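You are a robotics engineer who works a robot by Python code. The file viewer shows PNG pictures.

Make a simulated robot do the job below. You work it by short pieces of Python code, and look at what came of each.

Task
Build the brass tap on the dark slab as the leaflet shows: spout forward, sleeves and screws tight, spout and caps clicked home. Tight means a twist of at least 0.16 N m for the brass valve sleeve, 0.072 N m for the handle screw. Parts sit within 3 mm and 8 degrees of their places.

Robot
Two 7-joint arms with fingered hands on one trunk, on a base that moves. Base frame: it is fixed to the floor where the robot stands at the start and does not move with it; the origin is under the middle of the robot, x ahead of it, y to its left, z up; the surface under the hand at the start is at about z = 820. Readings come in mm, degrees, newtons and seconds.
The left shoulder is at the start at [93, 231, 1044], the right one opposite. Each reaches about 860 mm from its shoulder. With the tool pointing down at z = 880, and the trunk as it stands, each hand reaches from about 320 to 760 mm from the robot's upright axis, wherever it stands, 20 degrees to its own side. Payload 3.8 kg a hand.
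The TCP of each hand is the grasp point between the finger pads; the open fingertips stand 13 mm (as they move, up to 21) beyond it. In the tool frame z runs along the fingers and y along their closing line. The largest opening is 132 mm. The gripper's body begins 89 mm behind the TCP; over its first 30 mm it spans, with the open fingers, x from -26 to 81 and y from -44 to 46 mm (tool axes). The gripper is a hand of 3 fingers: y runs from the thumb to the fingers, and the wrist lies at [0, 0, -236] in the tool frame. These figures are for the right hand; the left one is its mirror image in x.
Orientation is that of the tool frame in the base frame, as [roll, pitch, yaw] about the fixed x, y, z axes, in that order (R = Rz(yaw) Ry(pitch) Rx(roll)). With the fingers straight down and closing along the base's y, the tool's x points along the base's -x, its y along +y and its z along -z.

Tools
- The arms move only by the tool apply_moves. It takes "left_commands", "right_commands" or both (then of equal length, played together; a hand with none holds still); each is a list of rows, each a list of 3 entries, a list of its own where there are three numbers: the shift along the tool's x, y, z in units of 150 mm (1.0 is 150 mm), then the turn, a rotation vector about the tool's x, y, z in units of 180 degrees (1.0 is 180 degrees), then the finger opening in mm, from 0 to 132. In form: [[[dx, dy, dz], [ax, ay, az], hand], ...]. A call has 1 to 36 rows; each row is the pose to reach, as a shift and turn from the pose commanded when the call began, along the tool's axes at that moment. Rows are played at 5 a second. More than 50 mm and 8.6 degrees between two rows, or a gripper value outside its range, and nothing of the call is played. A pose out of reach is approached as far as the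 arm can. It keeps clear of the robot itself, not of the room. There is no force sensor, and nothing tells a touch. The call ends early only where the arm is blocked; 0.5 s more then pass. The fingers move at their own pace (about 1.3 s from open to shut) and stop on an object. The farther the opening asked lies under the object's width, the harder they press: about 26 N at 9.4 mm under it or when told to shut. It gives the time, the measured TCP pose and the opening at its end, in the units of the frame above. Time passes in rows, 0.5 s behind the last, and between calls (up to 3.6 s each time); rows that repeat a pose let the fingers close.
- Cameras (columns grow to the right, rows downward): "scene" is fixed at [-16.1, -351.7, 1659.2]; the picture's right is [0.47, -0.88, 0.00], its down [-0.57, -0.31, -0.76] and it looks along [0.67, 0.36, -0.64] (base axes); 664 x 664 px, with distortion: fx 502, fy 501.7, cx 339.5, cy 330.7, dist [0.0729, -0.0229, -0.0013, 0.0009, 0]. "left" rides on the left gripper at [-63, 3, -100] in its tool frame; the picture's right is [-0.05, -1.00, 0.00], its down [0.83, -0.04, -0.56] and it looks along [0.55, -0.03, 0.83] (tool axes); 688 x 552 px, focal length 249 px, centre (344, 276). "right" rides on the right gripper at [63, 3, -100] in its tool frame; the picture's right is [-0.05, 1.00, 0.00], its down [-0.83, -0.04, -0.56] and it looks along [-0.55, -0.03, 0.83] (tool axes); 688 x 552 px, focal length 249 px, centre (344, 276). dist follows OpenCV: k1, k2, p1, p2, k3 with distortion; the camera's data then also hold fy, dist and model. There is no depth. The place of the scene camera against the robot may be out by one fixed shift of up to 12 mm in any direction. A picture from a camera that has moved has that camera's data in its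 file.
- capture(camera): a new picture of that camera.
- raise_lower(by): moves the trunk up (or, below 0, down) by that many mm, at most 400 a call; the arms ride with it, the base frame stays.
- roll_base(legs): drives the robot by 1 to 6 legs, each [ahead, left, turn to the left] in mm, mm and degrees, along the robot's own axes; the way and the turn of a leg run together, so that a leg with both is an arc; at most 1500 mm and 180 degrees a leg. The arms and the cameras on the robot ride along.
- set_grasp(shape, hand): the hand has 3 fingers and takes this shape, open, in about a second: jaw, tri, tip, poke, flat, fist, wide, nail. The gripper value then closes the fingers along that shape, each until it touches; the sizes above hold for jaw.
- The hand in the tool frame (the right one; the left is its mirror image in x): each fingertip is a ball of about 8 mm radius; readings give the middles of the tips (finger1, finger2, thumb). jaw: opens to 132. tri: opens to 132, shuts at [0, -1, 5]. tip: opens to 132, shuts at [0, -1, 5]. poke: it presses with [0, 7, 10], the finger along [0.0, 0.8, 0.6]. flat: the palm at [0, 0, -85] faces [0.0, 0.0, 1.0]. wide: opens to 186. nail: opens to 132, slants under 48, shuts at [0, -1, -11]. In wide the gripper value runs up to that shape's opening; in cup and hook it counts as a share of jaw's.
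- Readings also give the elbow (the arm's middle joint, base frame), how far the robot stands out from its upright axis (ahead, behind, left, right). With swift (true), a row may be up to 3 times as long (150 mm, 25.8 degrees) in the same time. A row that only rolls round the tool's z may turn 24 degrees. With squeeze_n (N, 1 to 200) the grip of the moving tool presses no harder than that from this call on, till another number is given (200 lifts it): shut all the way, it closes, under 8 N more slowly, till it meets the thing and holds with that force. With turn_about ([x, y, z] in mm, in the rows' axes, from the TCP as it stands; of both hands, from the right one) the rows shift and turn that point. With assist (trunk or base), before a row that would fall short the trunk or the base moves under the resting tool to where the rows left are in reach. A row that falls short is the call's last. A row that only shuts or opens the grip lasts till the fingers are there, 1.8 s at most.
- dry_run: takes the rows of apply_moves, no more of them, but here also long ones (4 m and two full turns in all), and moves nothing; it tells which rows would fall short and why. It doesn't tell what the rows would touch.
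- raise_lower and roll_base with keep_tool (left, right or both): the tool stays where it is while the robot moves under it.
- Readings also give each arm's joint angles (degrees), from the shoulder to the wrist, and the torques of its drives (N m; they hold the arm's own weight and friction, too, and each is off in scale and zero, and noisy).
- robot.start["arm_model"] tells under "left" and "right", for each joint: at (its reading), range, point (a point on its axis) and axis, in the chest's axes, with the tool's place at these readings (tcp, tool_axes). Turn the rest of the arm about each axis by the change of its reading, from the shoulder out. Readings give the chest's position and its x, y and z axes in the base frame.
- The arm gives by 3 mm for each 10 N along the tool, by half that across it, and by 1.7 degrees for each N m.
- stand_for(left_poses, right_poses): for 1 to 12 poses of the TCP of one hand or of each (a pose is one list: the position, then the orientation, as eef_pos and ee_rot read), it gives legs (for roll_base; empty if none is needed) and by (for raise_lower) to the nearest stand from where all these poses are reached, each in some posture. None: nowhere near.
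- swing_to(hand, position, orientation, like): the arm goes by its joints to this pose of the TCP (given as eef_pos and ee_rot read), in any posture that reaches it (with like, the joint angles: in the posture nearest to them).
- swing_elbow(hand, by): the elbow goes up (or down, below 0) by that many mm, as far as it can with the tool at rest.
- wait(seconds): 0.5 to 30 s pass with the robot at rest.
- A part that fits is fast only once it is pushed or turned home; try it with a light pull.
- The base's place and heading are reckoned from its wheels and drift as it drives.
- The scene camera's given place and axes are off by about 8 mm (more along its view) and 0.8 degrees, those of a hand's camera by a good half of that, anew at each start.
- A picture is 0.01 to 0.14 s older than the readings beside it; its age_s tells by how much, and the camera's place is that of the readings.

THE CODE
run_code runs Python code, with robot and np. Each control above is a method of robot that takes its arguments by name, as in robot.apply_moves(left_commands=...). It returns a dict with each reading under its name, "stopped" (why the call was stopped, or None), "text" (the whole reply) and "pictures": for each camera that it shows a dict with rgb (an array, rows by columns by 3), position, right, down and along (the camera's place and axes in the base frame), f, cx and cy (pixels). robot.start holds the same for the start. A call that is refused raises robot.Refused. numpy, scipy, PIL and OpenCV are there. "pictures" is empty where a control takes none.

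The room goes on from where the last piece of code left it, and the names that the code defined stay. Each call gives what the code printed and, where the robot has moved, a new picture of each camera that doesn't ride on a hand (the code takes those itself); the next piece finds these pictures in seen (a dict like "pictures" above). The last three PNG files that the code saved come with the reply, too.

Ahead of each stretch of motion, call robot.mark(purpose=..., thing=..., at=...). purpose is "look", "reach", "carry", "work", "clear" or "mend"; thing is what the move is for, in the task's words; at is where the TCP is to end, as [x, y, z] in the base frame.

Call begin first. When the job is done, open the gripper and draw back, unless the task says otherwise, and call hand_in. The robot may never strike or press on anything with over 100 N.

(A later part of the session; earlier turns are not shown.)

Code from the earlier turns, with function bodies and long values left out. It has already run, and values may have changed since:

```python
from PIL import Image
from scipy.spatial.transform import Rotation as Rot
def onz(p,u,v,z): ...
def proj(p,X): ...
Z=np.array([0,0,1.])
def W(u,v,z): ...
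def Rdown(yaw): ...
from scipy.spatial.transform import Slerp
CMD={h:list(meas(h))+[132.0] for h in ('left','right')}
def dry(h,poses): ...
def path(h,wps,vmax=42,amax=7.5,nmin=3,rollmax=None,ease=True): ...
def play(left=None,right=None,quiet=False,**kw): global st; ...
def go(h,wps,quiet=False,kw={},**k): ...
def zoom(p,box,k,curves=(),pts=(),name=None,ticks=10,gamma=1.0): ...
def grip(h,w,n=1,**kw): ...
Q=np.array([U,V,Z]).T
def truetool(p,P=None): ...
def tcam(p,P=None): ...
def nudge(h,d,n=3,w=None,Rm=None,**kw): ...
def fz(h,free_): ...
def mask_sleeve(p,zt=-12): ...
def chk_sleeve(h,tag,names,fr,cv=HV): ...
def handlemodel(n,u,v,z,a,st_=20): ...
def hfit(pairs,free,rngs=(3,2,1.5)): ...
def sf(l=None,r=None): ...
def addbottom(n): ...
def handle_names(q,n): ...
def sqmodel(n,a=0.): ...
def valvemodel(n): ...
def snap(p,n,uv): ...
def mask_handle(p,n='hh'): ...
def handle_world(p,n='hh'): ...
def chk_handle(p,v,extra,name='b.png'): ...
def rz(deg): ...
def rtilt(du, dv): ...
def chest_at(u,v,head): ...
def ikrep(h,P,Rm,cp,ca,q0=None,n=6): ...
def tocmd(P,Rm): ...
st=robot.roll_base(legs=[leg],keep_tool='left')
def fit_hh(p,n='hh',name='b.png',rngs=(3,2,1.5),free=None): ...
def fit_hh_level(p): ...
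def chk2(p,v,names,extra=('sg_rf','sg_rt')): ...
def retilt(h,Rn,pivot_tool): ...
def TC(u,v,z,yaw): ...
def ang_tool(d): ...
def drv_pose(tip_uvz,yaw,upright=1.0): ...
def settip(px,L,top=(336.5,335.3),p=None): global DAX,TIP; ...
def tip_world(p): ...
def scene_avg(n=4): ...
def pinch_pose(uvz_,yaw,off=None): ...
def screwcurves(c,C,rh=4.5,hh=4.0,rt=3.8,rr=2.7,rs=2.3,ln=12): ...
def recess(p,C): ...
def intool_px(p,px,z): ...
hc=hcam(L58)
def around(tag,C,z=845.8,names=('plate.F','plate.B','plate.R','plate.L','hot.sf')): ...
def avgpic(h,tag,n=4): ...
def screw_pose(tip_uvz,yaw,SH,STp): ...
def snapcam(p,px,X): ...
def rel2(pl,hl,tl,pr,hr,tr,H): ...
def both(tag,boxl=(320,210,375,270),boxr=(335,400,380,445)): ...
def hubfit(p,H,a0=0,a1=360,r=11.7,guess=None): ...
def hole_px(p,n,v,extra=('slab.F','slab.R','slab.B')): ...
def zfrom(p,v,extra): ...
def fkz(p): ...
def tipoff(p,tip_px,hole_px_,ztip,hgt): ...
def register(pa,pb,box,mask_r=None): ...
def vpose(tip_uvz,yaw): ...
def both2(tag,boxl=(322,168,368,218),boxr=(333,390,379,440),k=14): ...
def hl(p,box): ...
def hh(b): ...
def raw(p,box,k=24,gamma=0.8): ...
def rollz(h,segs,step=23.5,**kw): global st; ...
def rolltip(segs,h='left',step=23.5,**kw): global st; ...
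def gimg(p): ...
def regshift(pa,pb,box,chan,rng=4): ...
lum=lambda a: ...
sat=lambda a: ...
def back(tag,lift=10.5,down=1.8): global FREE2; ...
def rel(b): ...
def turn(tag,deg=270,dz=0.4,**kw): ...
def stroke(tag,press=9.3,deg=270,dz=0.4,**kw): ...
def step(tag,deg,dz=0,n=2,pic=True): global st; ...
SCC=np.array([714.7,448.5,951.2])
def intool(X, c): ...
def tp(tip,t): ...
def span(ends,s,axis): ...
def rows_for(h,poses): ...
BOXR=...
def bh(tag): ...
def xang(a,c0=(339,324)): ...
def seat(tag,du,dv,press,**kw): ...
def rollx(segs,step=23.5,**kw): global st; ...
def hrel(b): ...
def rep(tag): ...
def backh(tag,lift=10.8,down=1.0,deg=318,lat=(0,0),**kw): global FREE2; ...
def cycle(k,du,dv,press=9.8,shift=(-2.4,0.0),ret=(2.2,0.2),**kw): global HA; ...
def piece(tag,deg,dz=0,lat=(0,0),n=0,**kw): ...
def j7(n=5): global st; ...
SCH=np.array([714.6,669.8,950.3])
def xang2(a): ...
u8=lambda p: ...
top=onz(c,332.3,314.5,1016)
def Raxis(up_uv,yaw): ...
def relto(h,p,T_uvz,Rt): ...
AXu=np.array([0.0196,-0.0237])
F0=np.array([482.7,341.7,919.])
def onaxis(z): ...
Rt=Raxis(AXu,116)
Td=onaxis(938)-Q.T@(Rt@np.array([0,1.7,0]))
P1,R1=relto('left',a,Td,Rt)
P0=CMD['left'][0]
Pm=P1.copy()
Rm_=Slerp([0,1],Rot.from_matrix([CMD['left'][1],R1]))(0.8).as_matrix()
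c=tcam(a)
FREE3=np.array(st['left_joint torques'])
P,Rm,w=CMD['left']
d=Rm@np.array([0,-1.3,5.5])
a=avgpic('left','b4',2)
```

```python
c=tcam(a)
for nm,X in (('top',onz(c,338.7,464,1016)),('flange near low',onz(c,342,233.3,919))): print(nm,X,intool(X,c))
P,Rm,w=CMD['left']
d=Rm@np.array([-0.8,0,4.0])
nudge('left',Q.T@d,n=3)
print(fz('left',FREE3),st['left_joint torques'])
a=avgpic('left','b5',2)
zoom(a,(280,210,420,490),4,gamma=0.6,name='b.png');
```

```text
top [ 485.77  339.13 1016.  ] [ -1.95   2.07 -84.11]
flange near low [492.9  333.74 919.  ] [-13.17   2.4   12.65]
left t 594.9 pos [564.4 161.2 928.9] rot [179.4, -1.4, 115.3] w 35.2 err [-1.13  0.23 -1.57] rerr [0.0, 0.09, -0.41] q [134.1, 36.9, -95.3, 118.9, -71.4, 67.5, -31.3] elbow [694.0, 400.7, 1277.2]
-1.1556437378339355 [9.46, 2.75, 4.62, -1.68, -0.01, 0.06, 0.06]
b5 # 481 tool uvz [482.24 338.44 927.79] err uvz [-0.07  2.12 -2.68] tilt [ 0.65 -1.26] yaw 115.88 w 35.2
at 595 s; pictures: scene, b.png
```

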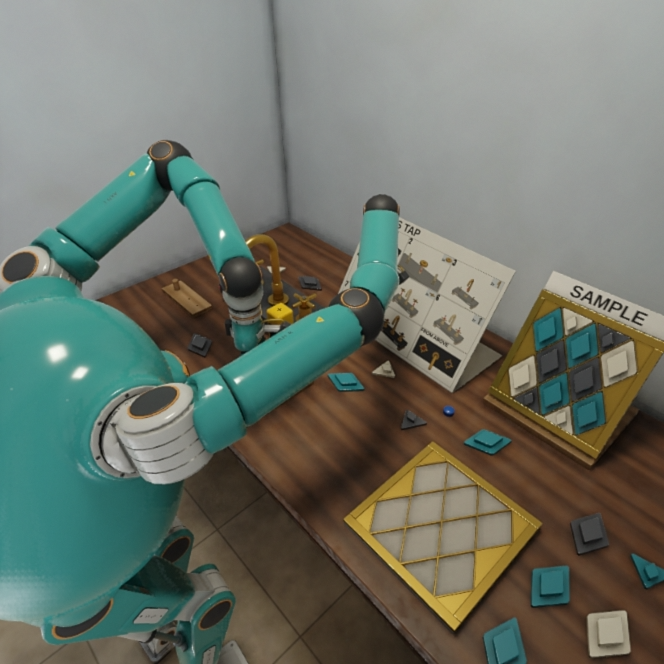

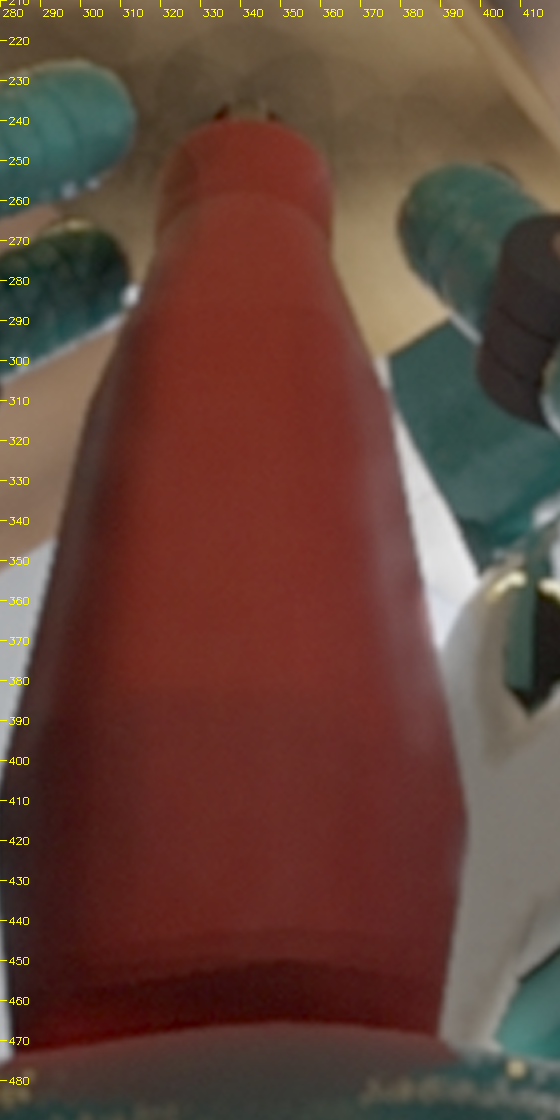

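```python
c=tcam(a)
X=onz(c,341,239.7,919);print(X,intool(X,c))
P,Rm,w=CMD['left']
d=Rm@np.array([0,0.4,3.5])
nudge('left',Q.T@d,n=3)
print(fz('left',FREE3),st['left_joint torques'])
a=avgpic('left','b6',2)
zoom(a,(280,210,420,490),4,gamma=0.6,name='b.png');
```

```text
[492.22 332.47 919.  ] [-11.48   2.8    8.54]
left t 595.6 pos [564.8 160.4 926. ] rot [179.4, -1.4, 115.3] w 35.2 err [-1.09 -0.84 -0.98] rerr [0.0, 0.09, -0.41] q [133.8, 36.8, -95.5, 118.9, -71.7, 67.3, -31.2] elbow [694.5, 399.1, 1273.1]
-1.3135460538919776 [9.48, 2.88, 4.45, -1.56, 0.05, 0.03, 0.05]
b6 # 482 tool uvz [482.96 340.12 924.89] err uvz [ 0.39  3.43 -2.09] tilt [ 0.63 -1.41] yaw 115.86 w 35.2
at 596 s; pictures: scene, b.png
```

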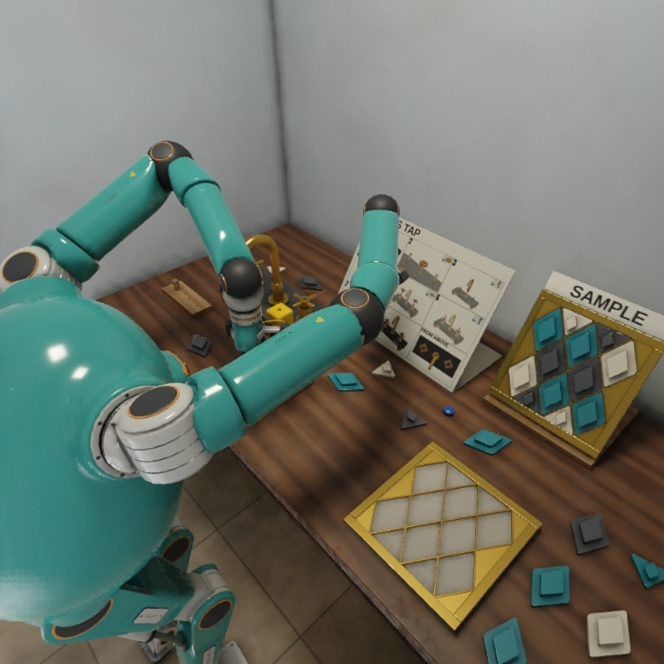

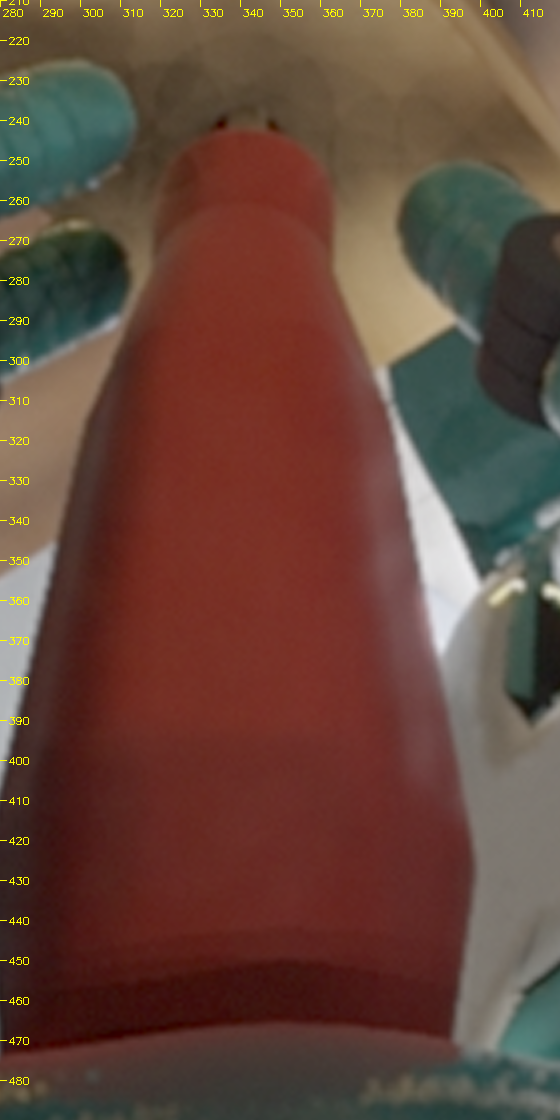

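```python
P,Rm,w=CMD['left']
d=Rm@np.array([0,0.6,4.5])
nudge('left',Q.T@d,n=3)
print(fz('left',FREE3),st['left_joint torques'])
a=avgpic('left','b7',2)
zoom(a,(280,210,420,490),4,gamma=0.6,name='b.png');
```

```text
left t 596.5 pos [565.  160.4 923.2] rot [179.4, -1.5, 115.8] w 35.2 err [-1.43 -1.22  0.71] rerr [0.09, 0.13, 0.09] q [133.5, 36.6, -95.7, 118.5, -71.9, 67.3, -31.0] elbow [693.7, 398.1, 1271.3]
-6.908707740930576 [8.24, 1.97, 2.46, -1.44, -0.2, 0.1, 0.08]
b7 # 483 tool uvz [483.69 337.86 923.02] err uvz [0.74 0.63 0.54] tilt [ 0.65 -1.45] yaw 116.34 w 35.2
at 596 s; pictures: scene, b.png
```

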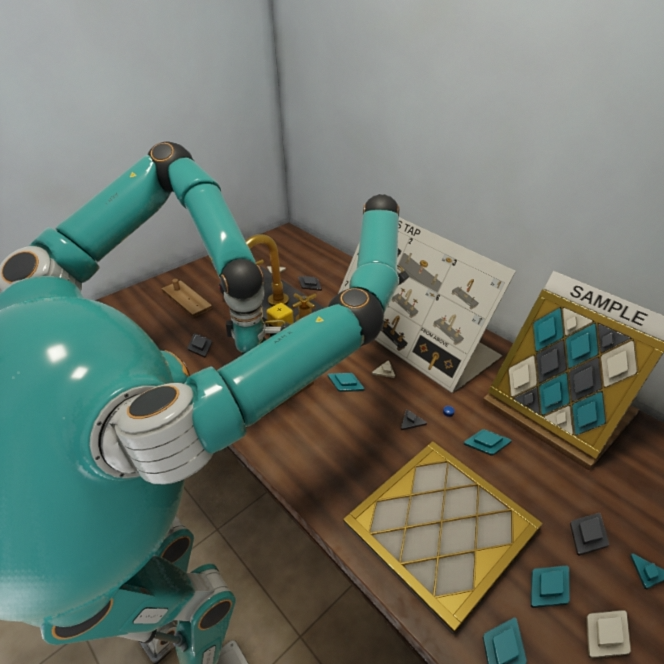

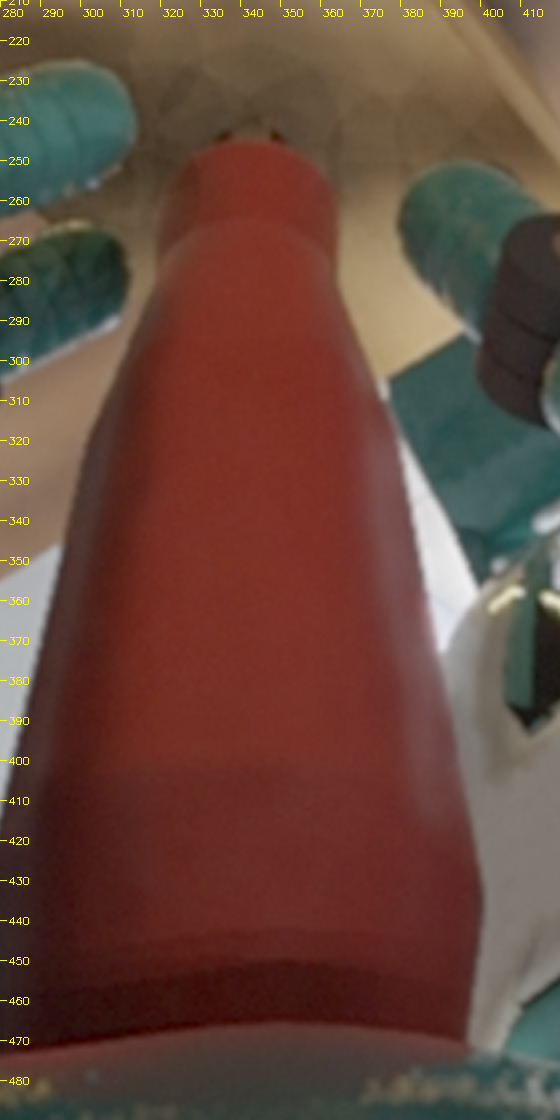

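```python
c=tcam(a)
X=onz(c,342,245.3,919);print(X,intool(X,c))
grip('left',0,squeeze_n=14)
print(fz('left',FREE3),st['left_joint torques'],st['left_fingertips'])
a=avgpic('left','b8',2)
zoom(a,(280,210,420,490),4,gamma=0.6,name='b.png');
```

```text
[492.87 331.97 919.  ] [-10.77   2.23   3.77]
left t 598.0 pos [564.8 160.1 923.3] rot [179.5, -1.5, 115.8] w 15.3 err [-1.63 -1.52  0.81] rerr [0.05, 0.22, 0.1] q [133.6, 36.6, -95.6, 118.6, -71.9, 67.2, -30.9] elbow [693.7, 398.1, 1271.3]
-7.645089637068763 [7.89, 1.75, 2.57, -1.12, -0.11, -0.06, 0.07] [[-11.5, 13.2, 5.2], [12.1, 18.1, 5.1], [0.1, -14.8, 4.3]]
b8 # 484 tool uvz [483.62 337.46 923.04] err uvz [0.67 0.24 0.55] tilt [ 0.6  -1.39] yaw 116.39 w 15.3
at 598 s; pictures: scene, b.png
```

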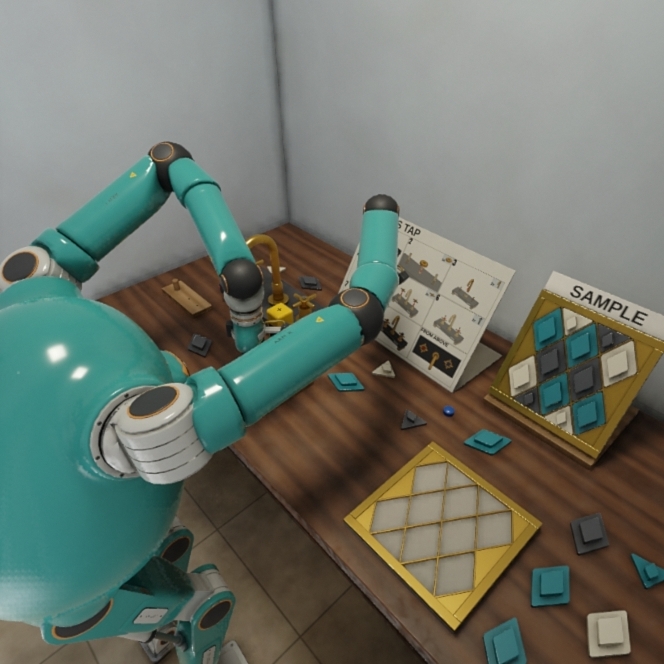

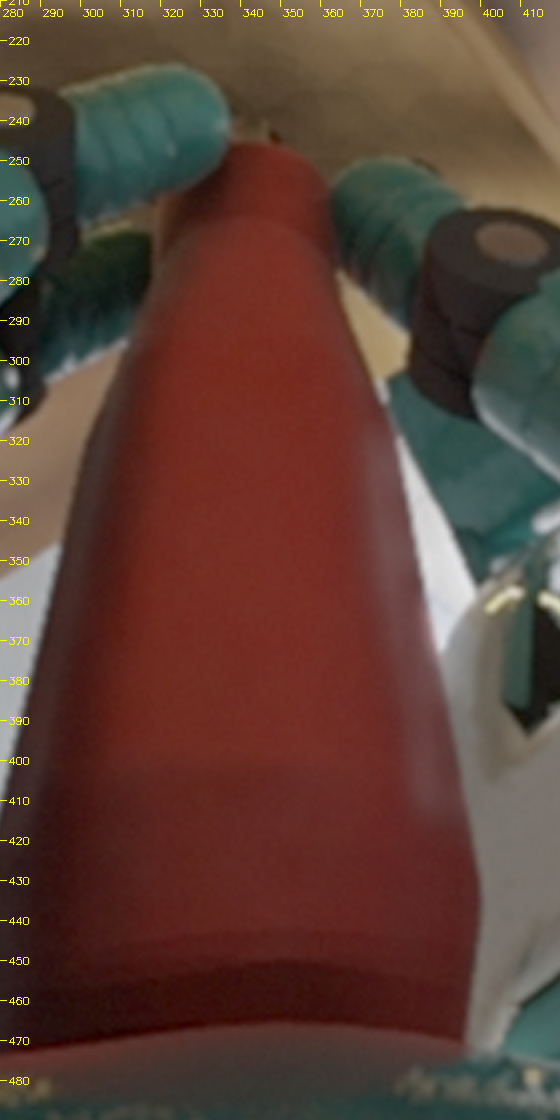

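```python
grip('left',25)
P,Rm,w=CMD['left']
rows=[(P+Rm@np.array(d),Rm,25) for d in ([0,0,-2.5],[1.0,0.2,-4],[2.9,0.6,-4],[2.9,0.6,-4],[2.9,0.6,-2],[2.9,0.6,-0.3])]
play(left=rows)
print(fz('left',FREE3),st['left_joint torques'],st['left_fingertips'])
a=avgpic('left','b9',2)
zoom(a,(260,210,420,490),4,gamma=0.6,name='b.png');
```

```text
left t 599.2 pos [564.7 160.1 923.3] rot [179.5, -1.5, 115.8] w 26.7 err [-1.73 -1.52  0.81] rerr [0.05, 0.22, 0.1] q [133.6, 36.6, -95.6, 118.6, -71.9, 67.2, -30.9] elbow [693.7, 398.1, 1271.3]
left t 600.5 pos [563.9 163.3 924.5] rot [179.5, -1.7, 115.8] w 26.8 err [-1.81 -1.18  1.64] rerr [0.23, 0.31, 0.1] q [134.0, 36.9, -96.5, 119.1, -71.6, 66.4, -31.1] elbow [693.7, 399.7, 1282.9]
-8.629552450481679 [7.46, 1.61, 2.41, -1.3, -0.05, -0.04, 0.07] [[-11.3, 20.6, 5.3], [12.3, 21.1, 4.9], [-0.2, -21.2, 3.8]]
b9 # 485 tool uvz [481.64 341.02 924.55] err uvz [0.29 1.32 1.69] tilt [ 0.74 -1.51] yaw 116.31 w 26.8
at 601 s; pictures: scene, b.png
```

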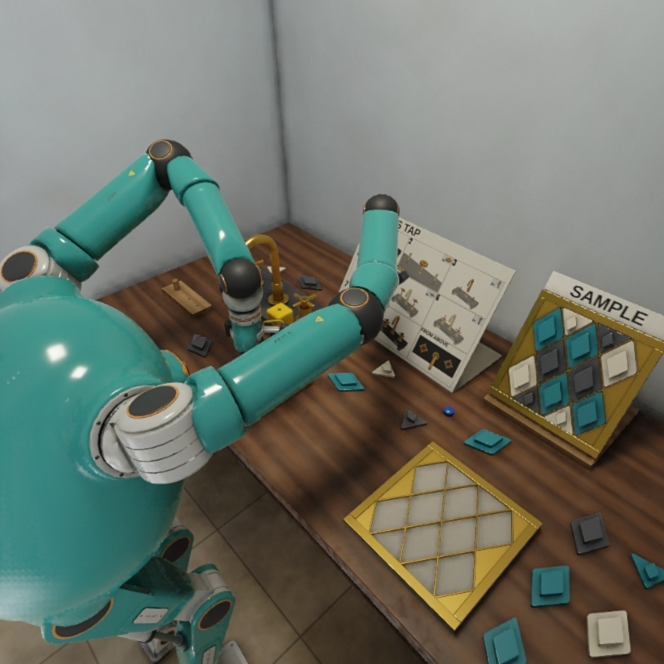

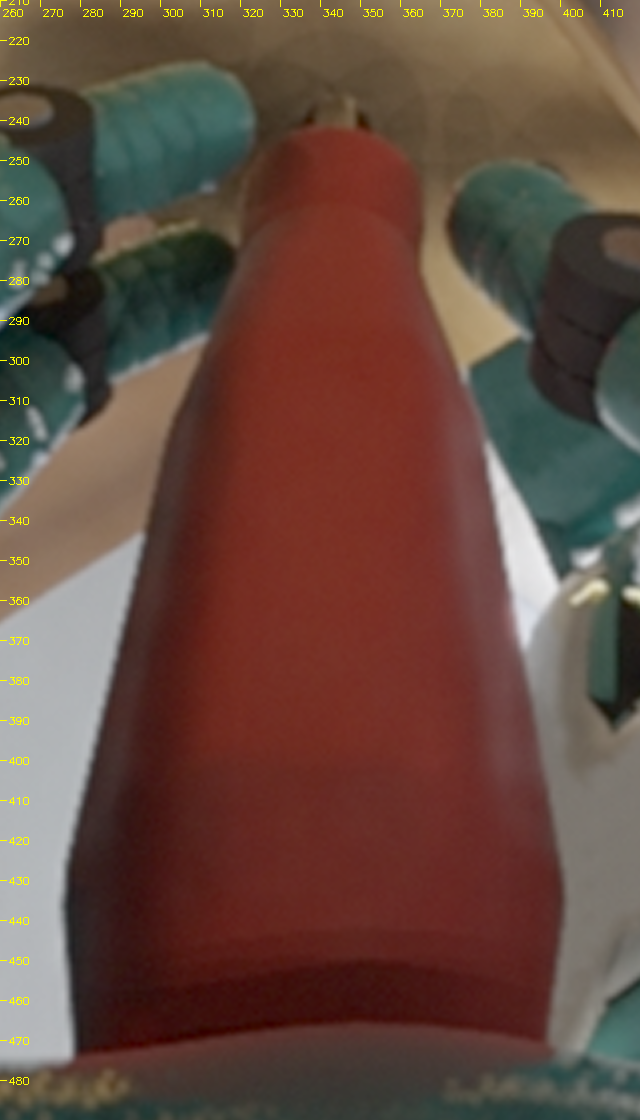

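```python
grip('left',0,squeeze_n=14)
print(fz('left',FREE3),st['left_joint torques'],st['left_fingertips'])
a=avgpic('left','b10',2)
zoom(a,(260,210,420,490),4,gamma=0.6,name='b.png');
```

```text
left t 601.6 pos [564.2 163.3 924.4] rot [179.5, -1.6, 115.9] w 15.8 err [-1.51 -1.18  1.54] rerr [0.14, 0.26, 0.2] q [134.0, 36.9, -96.5, 119.1, -71.5, 66.5, -31.1] elbow [693.7, 399.7, 1282.9]
-7.9844280605462625 [7.68, 1.8, 2.64, -0.93, -0.02, 0.01, 0.08] [[-12.0, 13.8, 4.9], [12.0, 16.6, 5.2], [-0.4, -16.7, 4.3]]
b10 # 486 tool uvz [481.93 341.04 924.46] err uvz [0.59 1.34 1.6 ] tilt [ 0.74 -1.53] yaw 116.34 w 15.8
at 602 s; pictures: scene, b.png
```

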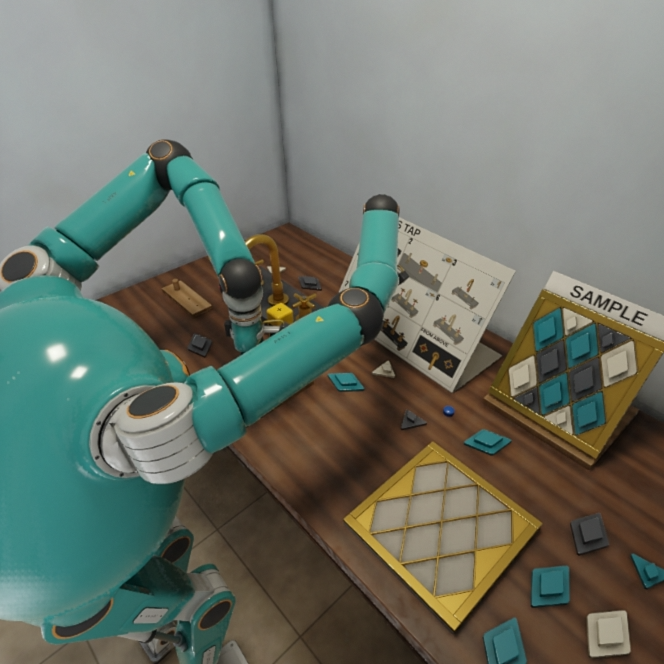

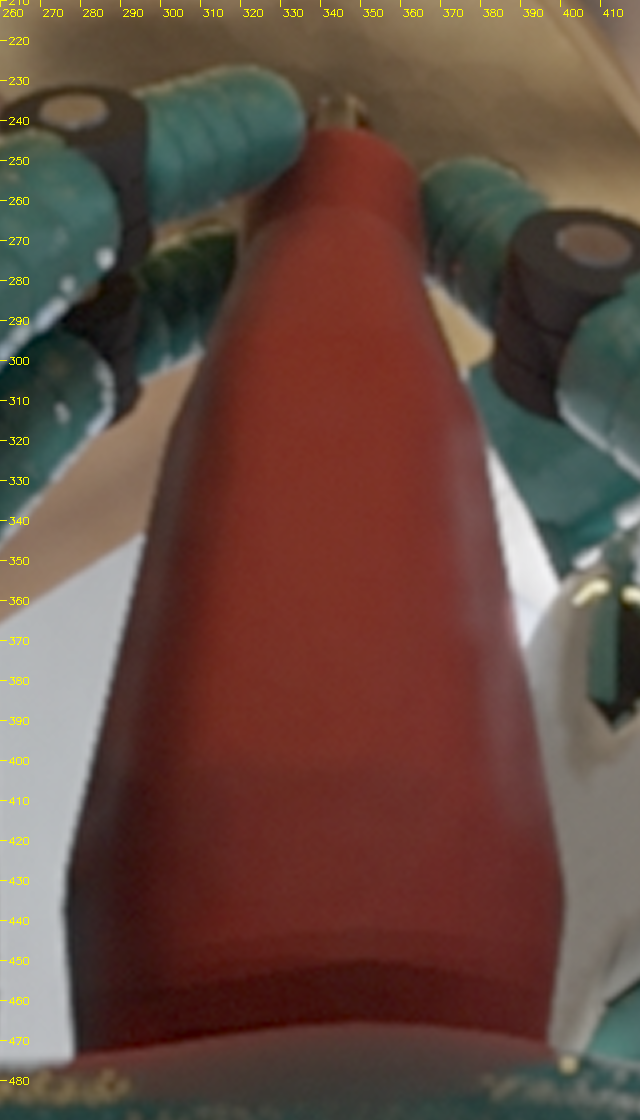

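```python
P,Rm,w=CMD['left']
def wp(u,v,z,yaw,w=0):
    P_,R_=TC(u,v,z,yaw);return (P_,R_,w)
up=P+W(0.5,-0.7,78)
wps=[(up,Rm,0),wp(480,410,1070,145),wp(492,540,1088,190),wp(572,645,1088,230)]
Pe=W(715.6,665.0,1066);Re=TC(715,670,1066,270)[1]
wps.append((Pe,Re,0))
PL=path('left',wps,vmax=36)
print(len(PL));print(dry('left',PL))
print(ikrep('left',Pe-[0,0,45],Re,np.array(st['chest position']),np.array(st['chest axes'])))
```

```text
23
every row is in reach
left fingertips at the last pose, as now bent (base frame): [[879.0, 407.0, 1058.0], [877.0, 383.0, 1058.0], [909.0, 395.0, 1059.0]]
[([139, 72, -119, 83, -59, 80, 48], [445, 788, 1293]), ([140, 72, -120, 83, -58, 80, 47], [445, 786, 1296])]
at 602 s; pictures: scene
```

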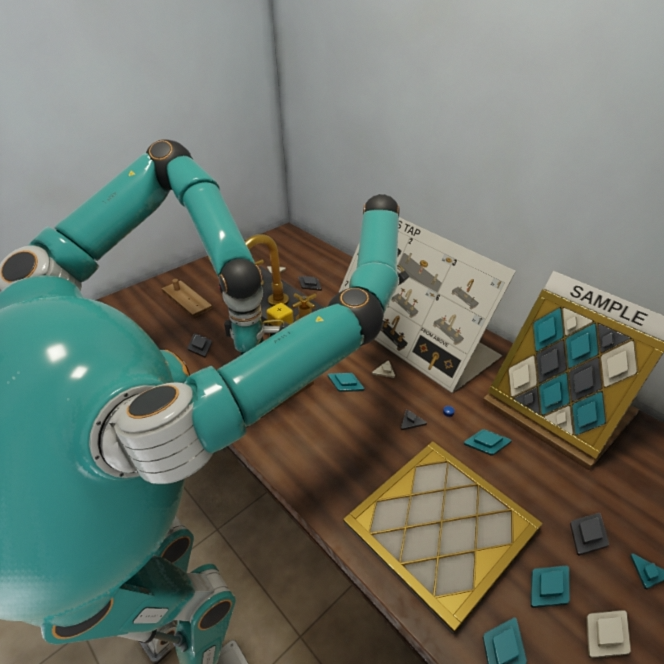

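```python
robot.mark(purpose='carry',thing='red screwdriver to the hot handle screw',at=[float(x) for x in Pe])
go('left',[(up,Rm,0)],vmax=22)
print(fz('left',FREE3),st['left_joint torques'],st['left_fingertips'])
a=avgpic('left','b11',3)
Image.fromarray(np.hstack([zoom(a,(260,190,420,490),3,gamma=0.6),zoom(a,(320,190,370,250),15,gamma=0.7,ticks=5)])).save('b.png')
print(proj(hc,np.array([0,0,96.])),proj(hc,np.array([0,0,20.])))
```

```text
left t 602.9 pos [564.8 165.  999.7] rot [179.4, -1.9, 115.8] w 15.1 err [-1.16  1.34 -1.16] rerr [0.45, 0.3, 0.09] q [138.9, 41.2, -89.4, 116.7, -62.0, 74.7, -35.4] elbow [682.9, 424.6, 1311.8]
0.05051566654122782 [9.65, 2.65, 4.75, -2.84, 0.01, 0.15, 0.01] [[-12.8, 13.0, 5.3], [12.0, 16.6, 5.2], [0.0, -14.8, 4.0]]
b11 # 487 tool uvz [481.8  343.49 999.71] err uvz [-0.04  4.49 -1.15] tilt [ 0.91 -1.66] yaw 116.45 w 15.1
[[344.58 206.34]] [[345.08 249.53]]
at 603 s; pictures: scene, b.png
```

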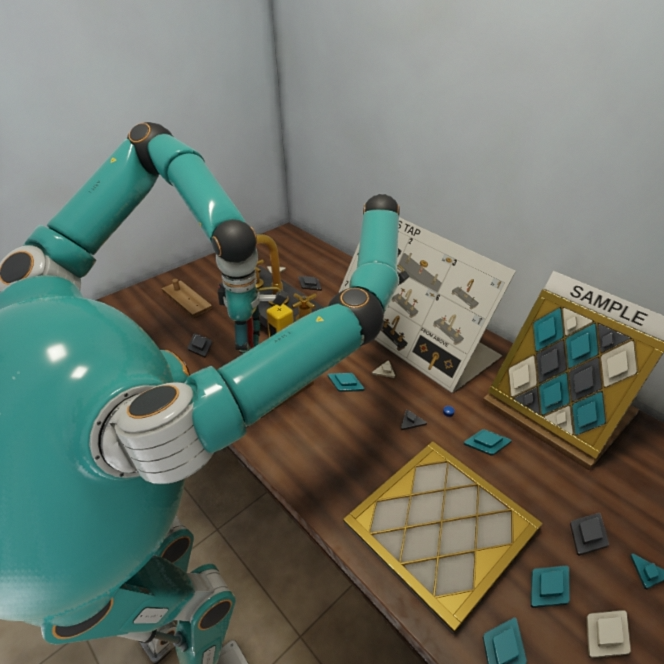

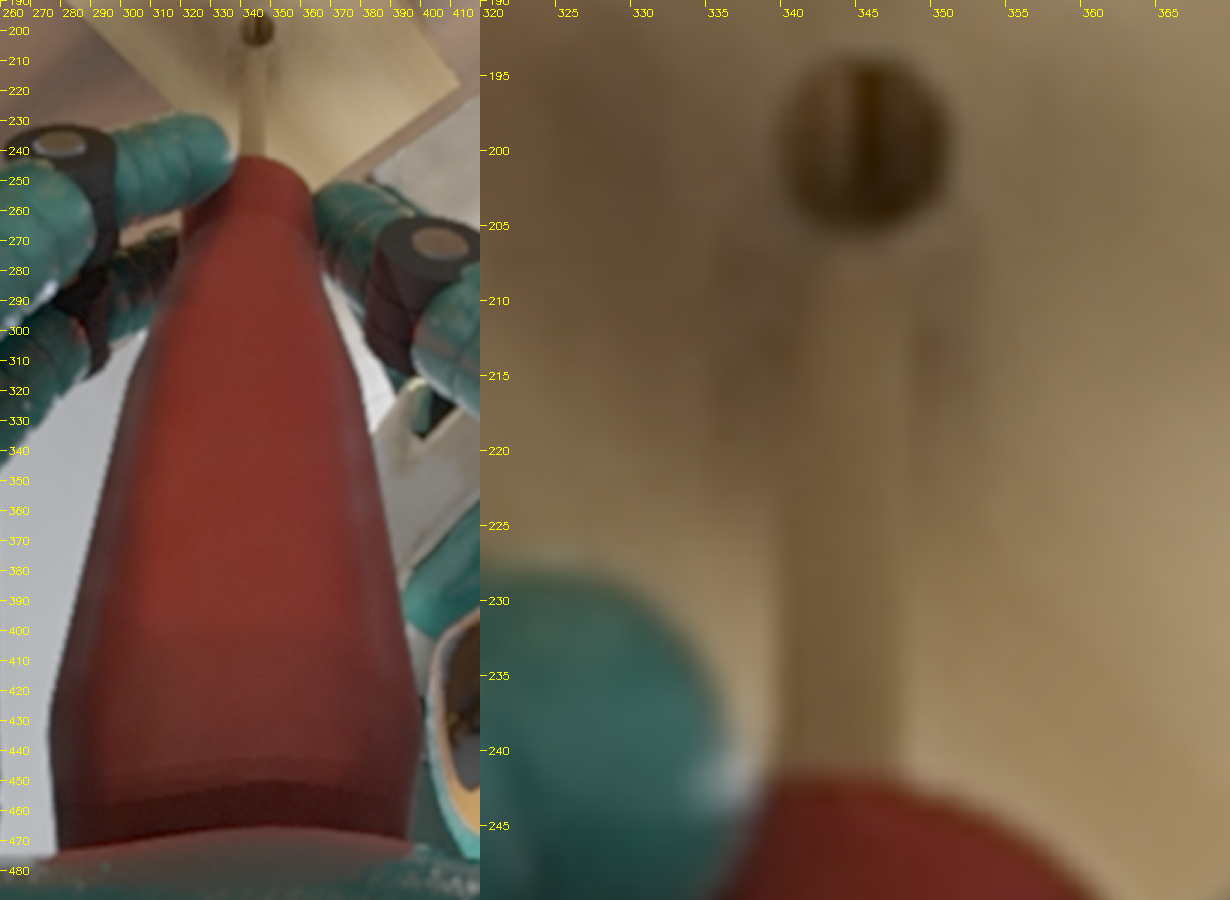

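```python
Pe=W(715.6,665.0,1060)
wps=[wp(481,352,1040,122),wp(480,415,1078,150),wp(492,540,1088,190),wp(572,645,1088,230),(W(690,664,1075),TC(715,670,1066,264)[1],0),(Pe,Re,0)]
go('left',wps,vmax=36)
FREE2=np.array(st['left_joint torques'])
print(st['left_joint torques'],st['left_fingertips'])
a=avgpic('left','b12',3);b=avgpic('right','b12r',5)
BOXL=(322,182,368,232)
Image.fromarray(np.hstack([zoom(a,BOXL,14,gamma=0.7,ticks=5),zoom(b,BOXR,20,gamma=0.7,ticks=5)])).save('a.png')
Image.fromarray(u8(a)).save('b.png');print(BOXR)
```

```text
left t 607.6 pos [ 893.8  398.  1057. ] rot [179.8, 0.1, -90.3] w 14.4 err [ 0.68  2.21 -3.  ] rerr [0.1, 0.2, 0.2] q [137.2, 73.4, -109.3, 80.1, -61.8, 88.8, 48.4] elbow [679.4, 605.2, 1287.0]
[10.78, -0.25, 4.71, -2.32, -0.07, -0.05, 0.04] [[-12.8, 13.0, 5.3], [12.0, 16.6, 5.2], [0.4, -15.2, 3.1]]
b12 # 488 tool uvz [ 713.3   671.6  1055.48] err uvz [-2.3   6.6  -4.52] tilt [ 0.35 -0.08] yaw 270.14 w 14.4
b12r # 489 tool uvz [792.08 282.07 968.29] err uvz [2.79 5.3  0.29] tilt [-0.01 -0.08] yaw 251.02 w 43.4
(399, 488, 431, 523)
at 608 s; pictures: scene, a.png, b.png
```

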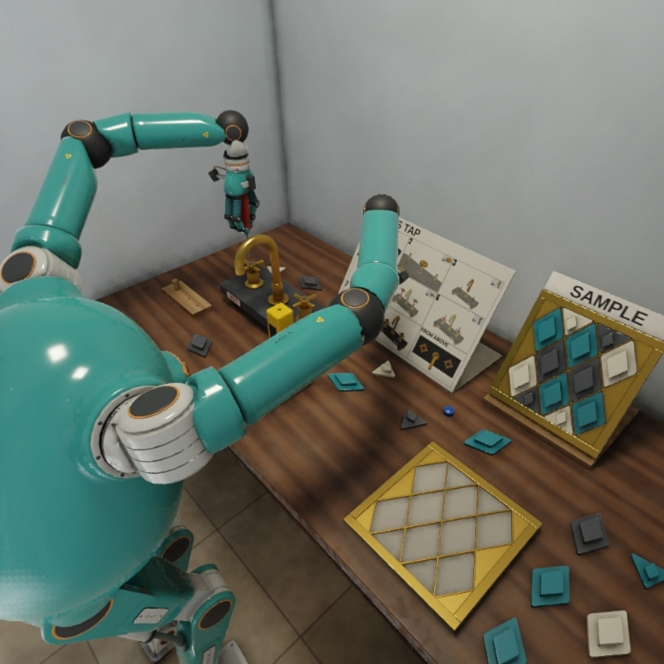

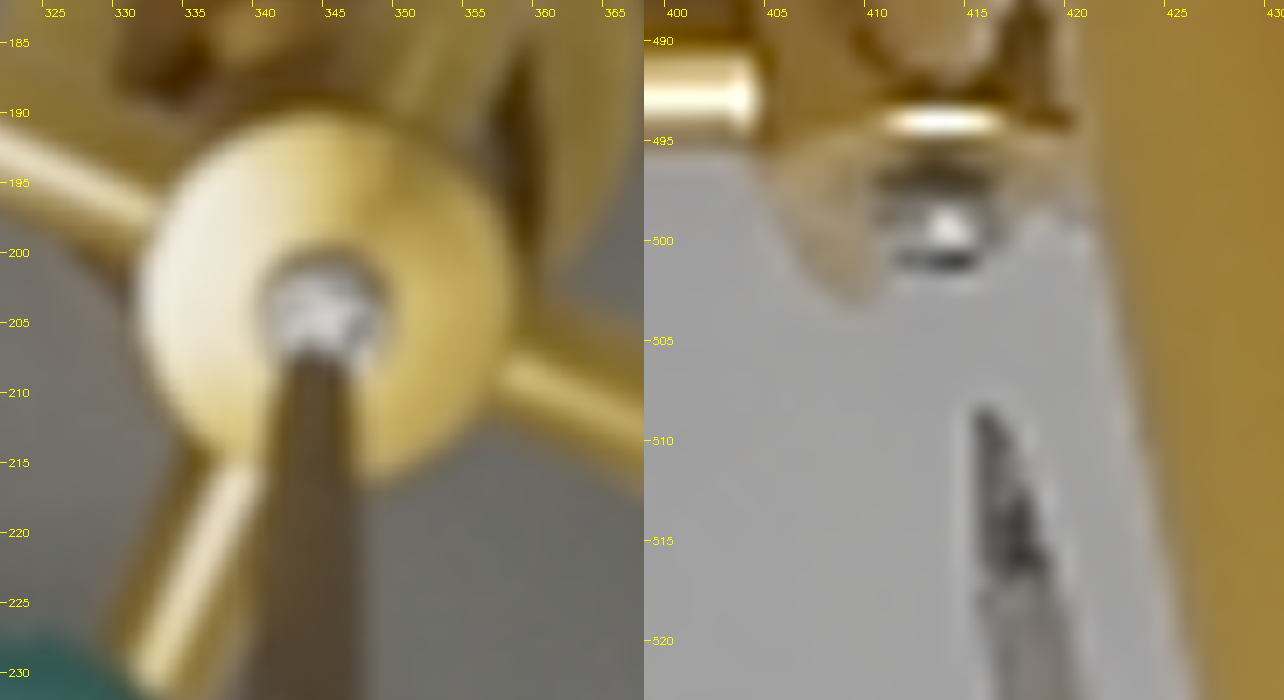

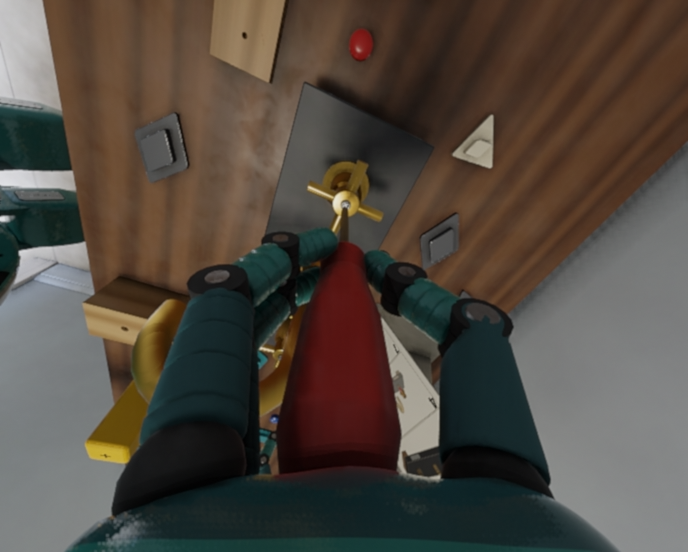

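```python
print(SCH,SCC)
print(rel2(a,(345.1,204.6),(344.6,207.7),b,(414.0,500.3),(415.9,508.3),SCH))
```

```text
[714.6 669.8 950.3] [714.7 448.5 951.2]
shifts [ 0.9  -0.65  0.3 ] [-0.77 -0.13 -0.02] tip-hole [-0.5  -0.14  8.31] miss [0.1, 0.1]
(array([714.1 , 669.66, 958.61]), {'position': array([ 688.78,  732.04, 1162.57]), 'right': array([ 0.92,  0.38, -0.  ]), 'down': array([ 0.32, -0.77,  0.55]), 'along': array([ 0.21, -0.51, -0.83]), 'f': 249.3, 'cx': 344.0, 'cy': 276.0, 'rgb': array([[[199.  , 198.  , 198.67],
        [198.67, 198.  , 199.  ],
        [198.67, 198.33, 199.33],
        ...,
        [ 74.  ,  50.  ,  35.  ],
        [ 73.  ,  49.33,  35.  ],
        [ 73.67,  50.33,  35.33]],

       [[199.  , 198.67, 199.33],
        [198.  , 197.67, 198.33],
        [197.67, 197.67, 198.33],
        ...,
        [ 73.67,  50.  ,  35.33],
        [ 74.  ,  50.33,  35.67],
        [ 72.67,  50.  ,  35.33]],

       [[199.  , 198.67, 199.  ],
        [198.  , 197.67, 198.33],
        [198.  , 197.67, 198.33],
        ...,
        [ 74.  ,  50.67,  35.67],
        [ 72.67,  49.67,  35.  ],
        [ 72.  ,  49.33,  34.33]],

       ...,

       [[127.  , 130.67, 132.33],
        [127.33, 131.67, 132.33],
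        [127.67, 132.  , 132.33],
        ...,
        [137.67, 139.67, 140.67],
        [139.  , 140.67, 141.33],
        [139.  , 141.  , 141.33]],

       [[127.33, 131.67, 132.67],
        [127.33, 131.67, 132.67],
        [127.67, 131.67, 132.  ],
        ...,
        [139.33, 141.  , 141.67],
        [138.67, 140.33, 141.  ],
        [139.33, 140.67, 141.  ]],

       [[127.  , 131.67, 132.33],
        [127.  , 131.67, 132.  ],
        [127.67, 132.  , 132.67],
        ...,
        [139.33, 140.67, 141.33],
        [139.  , 140.  , 140.67],
        [140.  , 140.67, 140.33]]], dtype=float32), 'f32': array([[[199.  , 198.  , 198.67],
        [198.67, 198.  , 199.  ],
        [198.67, 198.33, 199.33],
        ...,
        [ 74.  ,  50.  ,  35.  ],
        [ 73.  ,  49.33,  35.  ],
        [ 73.67,  50.33,  35.33]],

       [[199.  , 198.67, 199.33],
        [198.  , 197.67, 198.33],
        [197.67, 197.67, 198.33],
        ...,
        [ 73.67,  50.  ,  35.33],
        [ 74.  ,  50.33,  35.67],
        [ 72.67,  50.  ,  35.33]],

       [[199.  , 198.67, 199.  ],
        [198.  , 197.67, 198.33],
        [198.  , 197.67, 198.33],
        ...,
        [ 74.  ,  50.67,  35.67],
        [ 72.67,  49.67,  35.  ],
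        [ 72.  ,  49.33,  34.33]],

       ...,

       [[127.  , 130.67, 132.33],
        [127.33, 131.67, 132.33],
        [127.67, 132.  , 132.33],
        ...,
        [137.67, 139.67, 140.67],
        [139.  , 140.67, 141.33],
        [139.  , 141.  , 141.33]],

       [[127.33, 131.67, 132.67],
        [127.33, 131.67, 132.67],
        [127.67, 131.67, 132.  ],
        ...,
        [139.33, 141.  , 141.67],
        [138.67, 140.33, 141.  ],
        [139.33, 140.67, 141.  ]],

       [[127.  , 131.67, 132.33],
        [127.  , 131.67, 132.  ],
        [127.67, 132.  , 132.67],
        ...,
        [139.33, 140.67, 141.33],
        [139.  , 140.  , 140.67],
        [140.  , 140.67, 140.33]]], dtype=float32)}, {'position': array([ 789.66,  220.06, 1065.27]), 'right': array([-1.  ,  0.05,  0.  ]), 'down': array([0.04, 0.83, 0.55]), 'along': array([ 0.03,  0.55, -0.83]), 'f': 249.3, 'cx': 344.0, 'cy': 276.0, 'rgb': array([[[184.2, 177.6, 163.6],
        [184.2, 177.6, 163.6],
        [184.8, 178. , 164.6],
        ...,
        [113.2,  79.8,  54. ],
        [113. ,  79.2,  53.8],
        [112.8,  79. ,  54.8]],

       [[184.6, 178. , 164.4],
        [184.4, 177.8, 164. ],
        [185.4, 178.4, 165.2],
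        ...,
        [114. ,  80.2,  55. ],
        [113.8,  80. ,  54.8],
        [113.6,  80. ,  55. ]],

       [[184.6, 178. , 165. ],
        [184.6, 178.6, 164.6],
        [185.4, 178.8, 165.2],
        ...,
        [112.8,  79. ,  53.8],
        [112.6,  79.2,  54. ],
        [112.4,  79.2,  54.2]],

       ...,

       [[178.6, 172. , 159.2],
        [178.2, 171.4, 158.6],
        [178.8, 171.6, 159. ],
        ...,
        [160. , 162.6, 165.6],
        [159.8, 162.4, 166. ],
        [161. , 163.2, 166.8]],

       [[179.2, 171.6, 159. ],
        [178.6, 171.6, 158.6],
        [178.6, 171.8, 159. ],
        ...,
        [160. , 162.2, 165.6],
        [160.4, 162.6, 166.4],
        [161.2, 163.6, 167.4]],

       [[178.8, 171.4, 158.4],
        [178.6, 171.6, 158.6],
        [178.6, 171.4, 158.4],
        ...,
        [160. , 162.2, 165.8],
        [160. , 162.4, 166.2],
        [160.8, 162.8, 166.6]]], dtype=float32), 'f32': array([[[184.2, 177.6, 163.6],
        [184.2, 177.6, 163.6],
        [184.8, 178. , 164.6],
        ...,
        [113.2,  79.8,  54. ],
        [113. ,  79.2,  53.8],
        [112.8,  79. ,  54.8]],

       [[184.6, 178. , 164.4],
        [184.4, 177.8, 164. ],
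        [185.4, 178.4, 165.2],
        ...,
        [114. ,  80.2,  55. ],
        [113.8,  80. ,  54.8],
        [113.6,  80. ,  55. ]],

       [[184.6, 178. , 165. ],
        [184.6, 178.6, 164.6],
        [185.4, 178.8, 165.2],
        ...,
        [112.8,  79. ,  53.8],
        [112.6,  79.2,  54. ],
        [112.4,  79.2,  54.2]],

       ...,

       [[178.6, 172. , 159.2],
        [178.2, 171.4, 158.6],
        [178.8, 171.6, 159. ],
        ...,
        [160. , 162.6, 165.6],
        [159.8, 162.4, 166. ],
        [161. , 163.2, 166.8]],

       [[179.2, 171.6, 159. ],
        [178.6, 171.6, 158.6],
        [178.6, 171.8, 159. ],
        ...,
        [160. , 162.2, 165.6],
        [160.4, 162.6, 166.4],
        [161.2, 163.6, 167.4]],

       [[178.8, 171.4, 158.4],
        [178.6, 171.6, 158.6],
        [178.6, 171.4, 158.4],
        ...,
        [160. , 162.2, 165.8],
        [160. , 162.4, 166.2],
        [160.8, 162.8, 166.6]]], dtype=float32)})
at 608 s; pictures: none, as the robot has not moved
```

```python
def bh2(tag,box=None):
    a=avgpic('left',tag,3);b=avgpic('right',tag+'r',5)
    Image.fromarray(np.hstack([zoom(a,BOXL,14,gamma=0.7,ticks=5),zoom(b,box or BOXR,20,gamma=0.7,ticks=5)])).save('a.png');print(st['left_fingertips'],st['left_joint torques'],'fz',round(fz('left',FREE2),1));return a,b
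robot.mark(purpose='work',thing='hot handle screw',at=[float(x) for x in CMD['left'][0]+[0,0,-11]])
nudge('left',(0.5,0.3,-7),n=3)
a,b=bh2('b13')
```

```text
left t 608.6 pos [ 892.5  396.1 1049.9] rot [179.9, 0.1, -90.4] w 14.4 err [-1.19  0.19 -3.1 ] rerr [0.1, 0.1, 0.1] q [136.6, 73.3, -109.3, 80.6, -62.1, 87.9, 48.7] elbow [679.6, 604.3, 1283.0]
b13 # 490 tool uvz [ 714.85  669.9  1050.23] err uvz [-1.25  4.6  -2.77] tilt [ 0.19 -0.19] yaw 270.01 w 14.4
b13r # 491 tool uvz [792.19 281.94 968.  ] err uvz [2.91 5.17 0.  ] tilt [ 0.02 -0.09] yaw 251.01 w 43.4
[[-12.8, 13.0, 5.3], [12.0, 16.6, 5.2], [0.4, -15.2, 3.1]] [10.76, 0.23, 5.0, -2.3, -0.02, 0.12, -0.01] fz 0.3
at 609 s; pictures: scene, a.png
```

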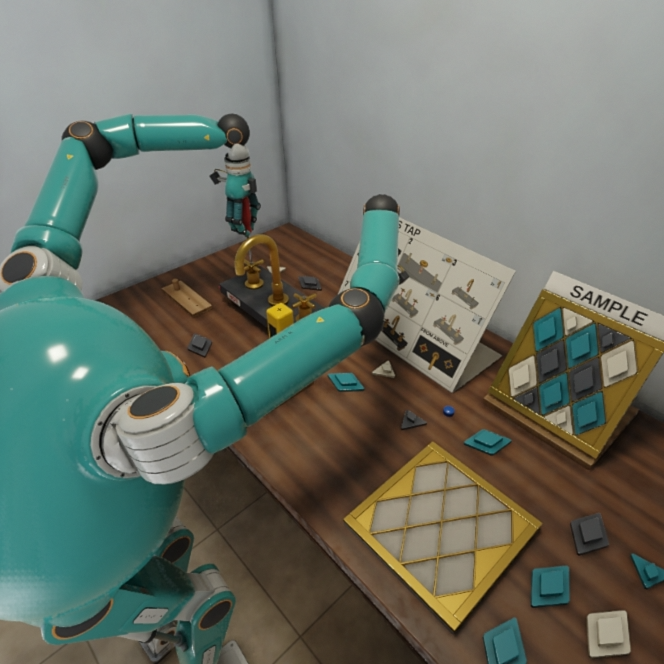

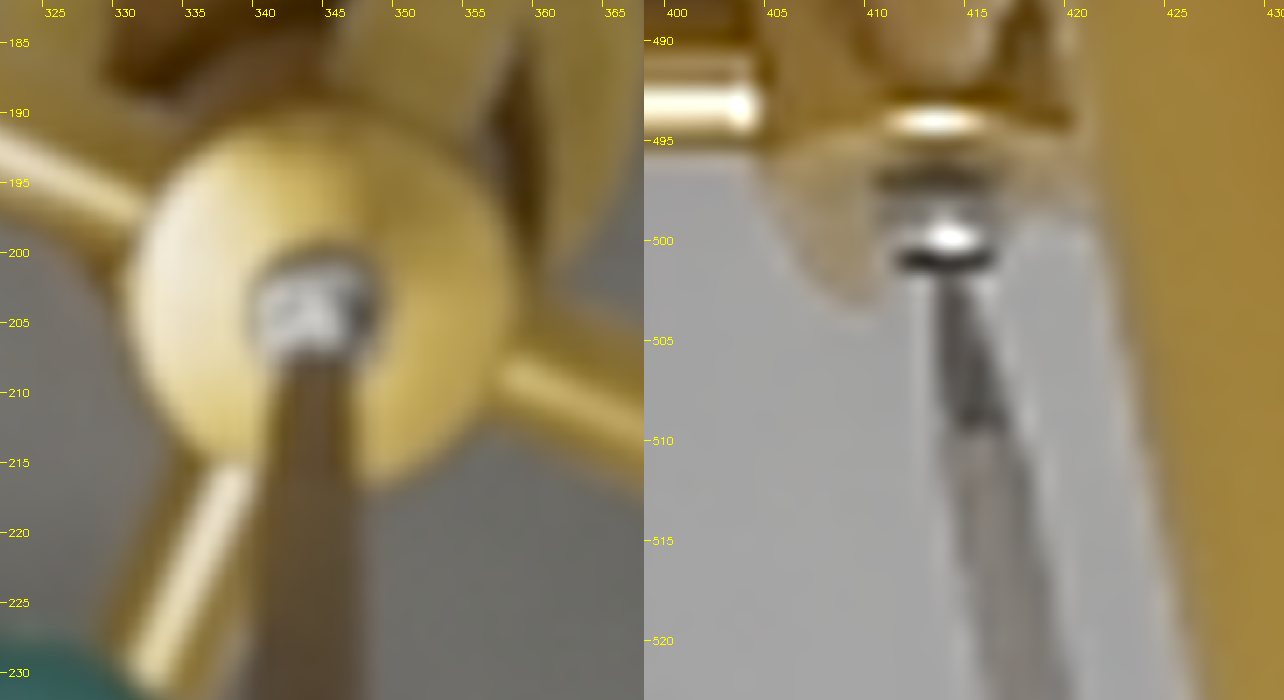

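```python
nudge('left',(0.0,2.3,0),n=2)
a,b=bh2('b14')
```

```text
left t 609.1 pos [ 894.5  397.3 1050.4] rot [179.9, 0.1, -90.4] w 14.4 err [ 0.06 -0.79 -2.6 ] rerr [0.1, 0.1, 0.1] q [136.5, 73.5, -109.3, 80.6, -62.2, 87.9, 48.5] elbow [680.7, 601.6, 1285.8]
b14 # 492 tool uvz [ 714.82  671.68 1049.04] err uvz [-1.28  4.08 -3.96] tilt [ 0.26 -0.16] yaw 270.11 w 14.4
b14r # 493 tool uvz [792.2  281.94 968.  ] err uvz [2.92 5.17 0.  ] tilt [ 0.02 -0.09] yaw 251.02 w 43.4
[[-12.8, 13.0, 5.3], [12.0, 16.6, 5.2], [0.4, -15.2, 3.1]] [10.22, 0.0, 5.21, -2.76, 0.02, 0.03, -0.02] fz -0.1
at 609 s; pictures: scene, a.png
```

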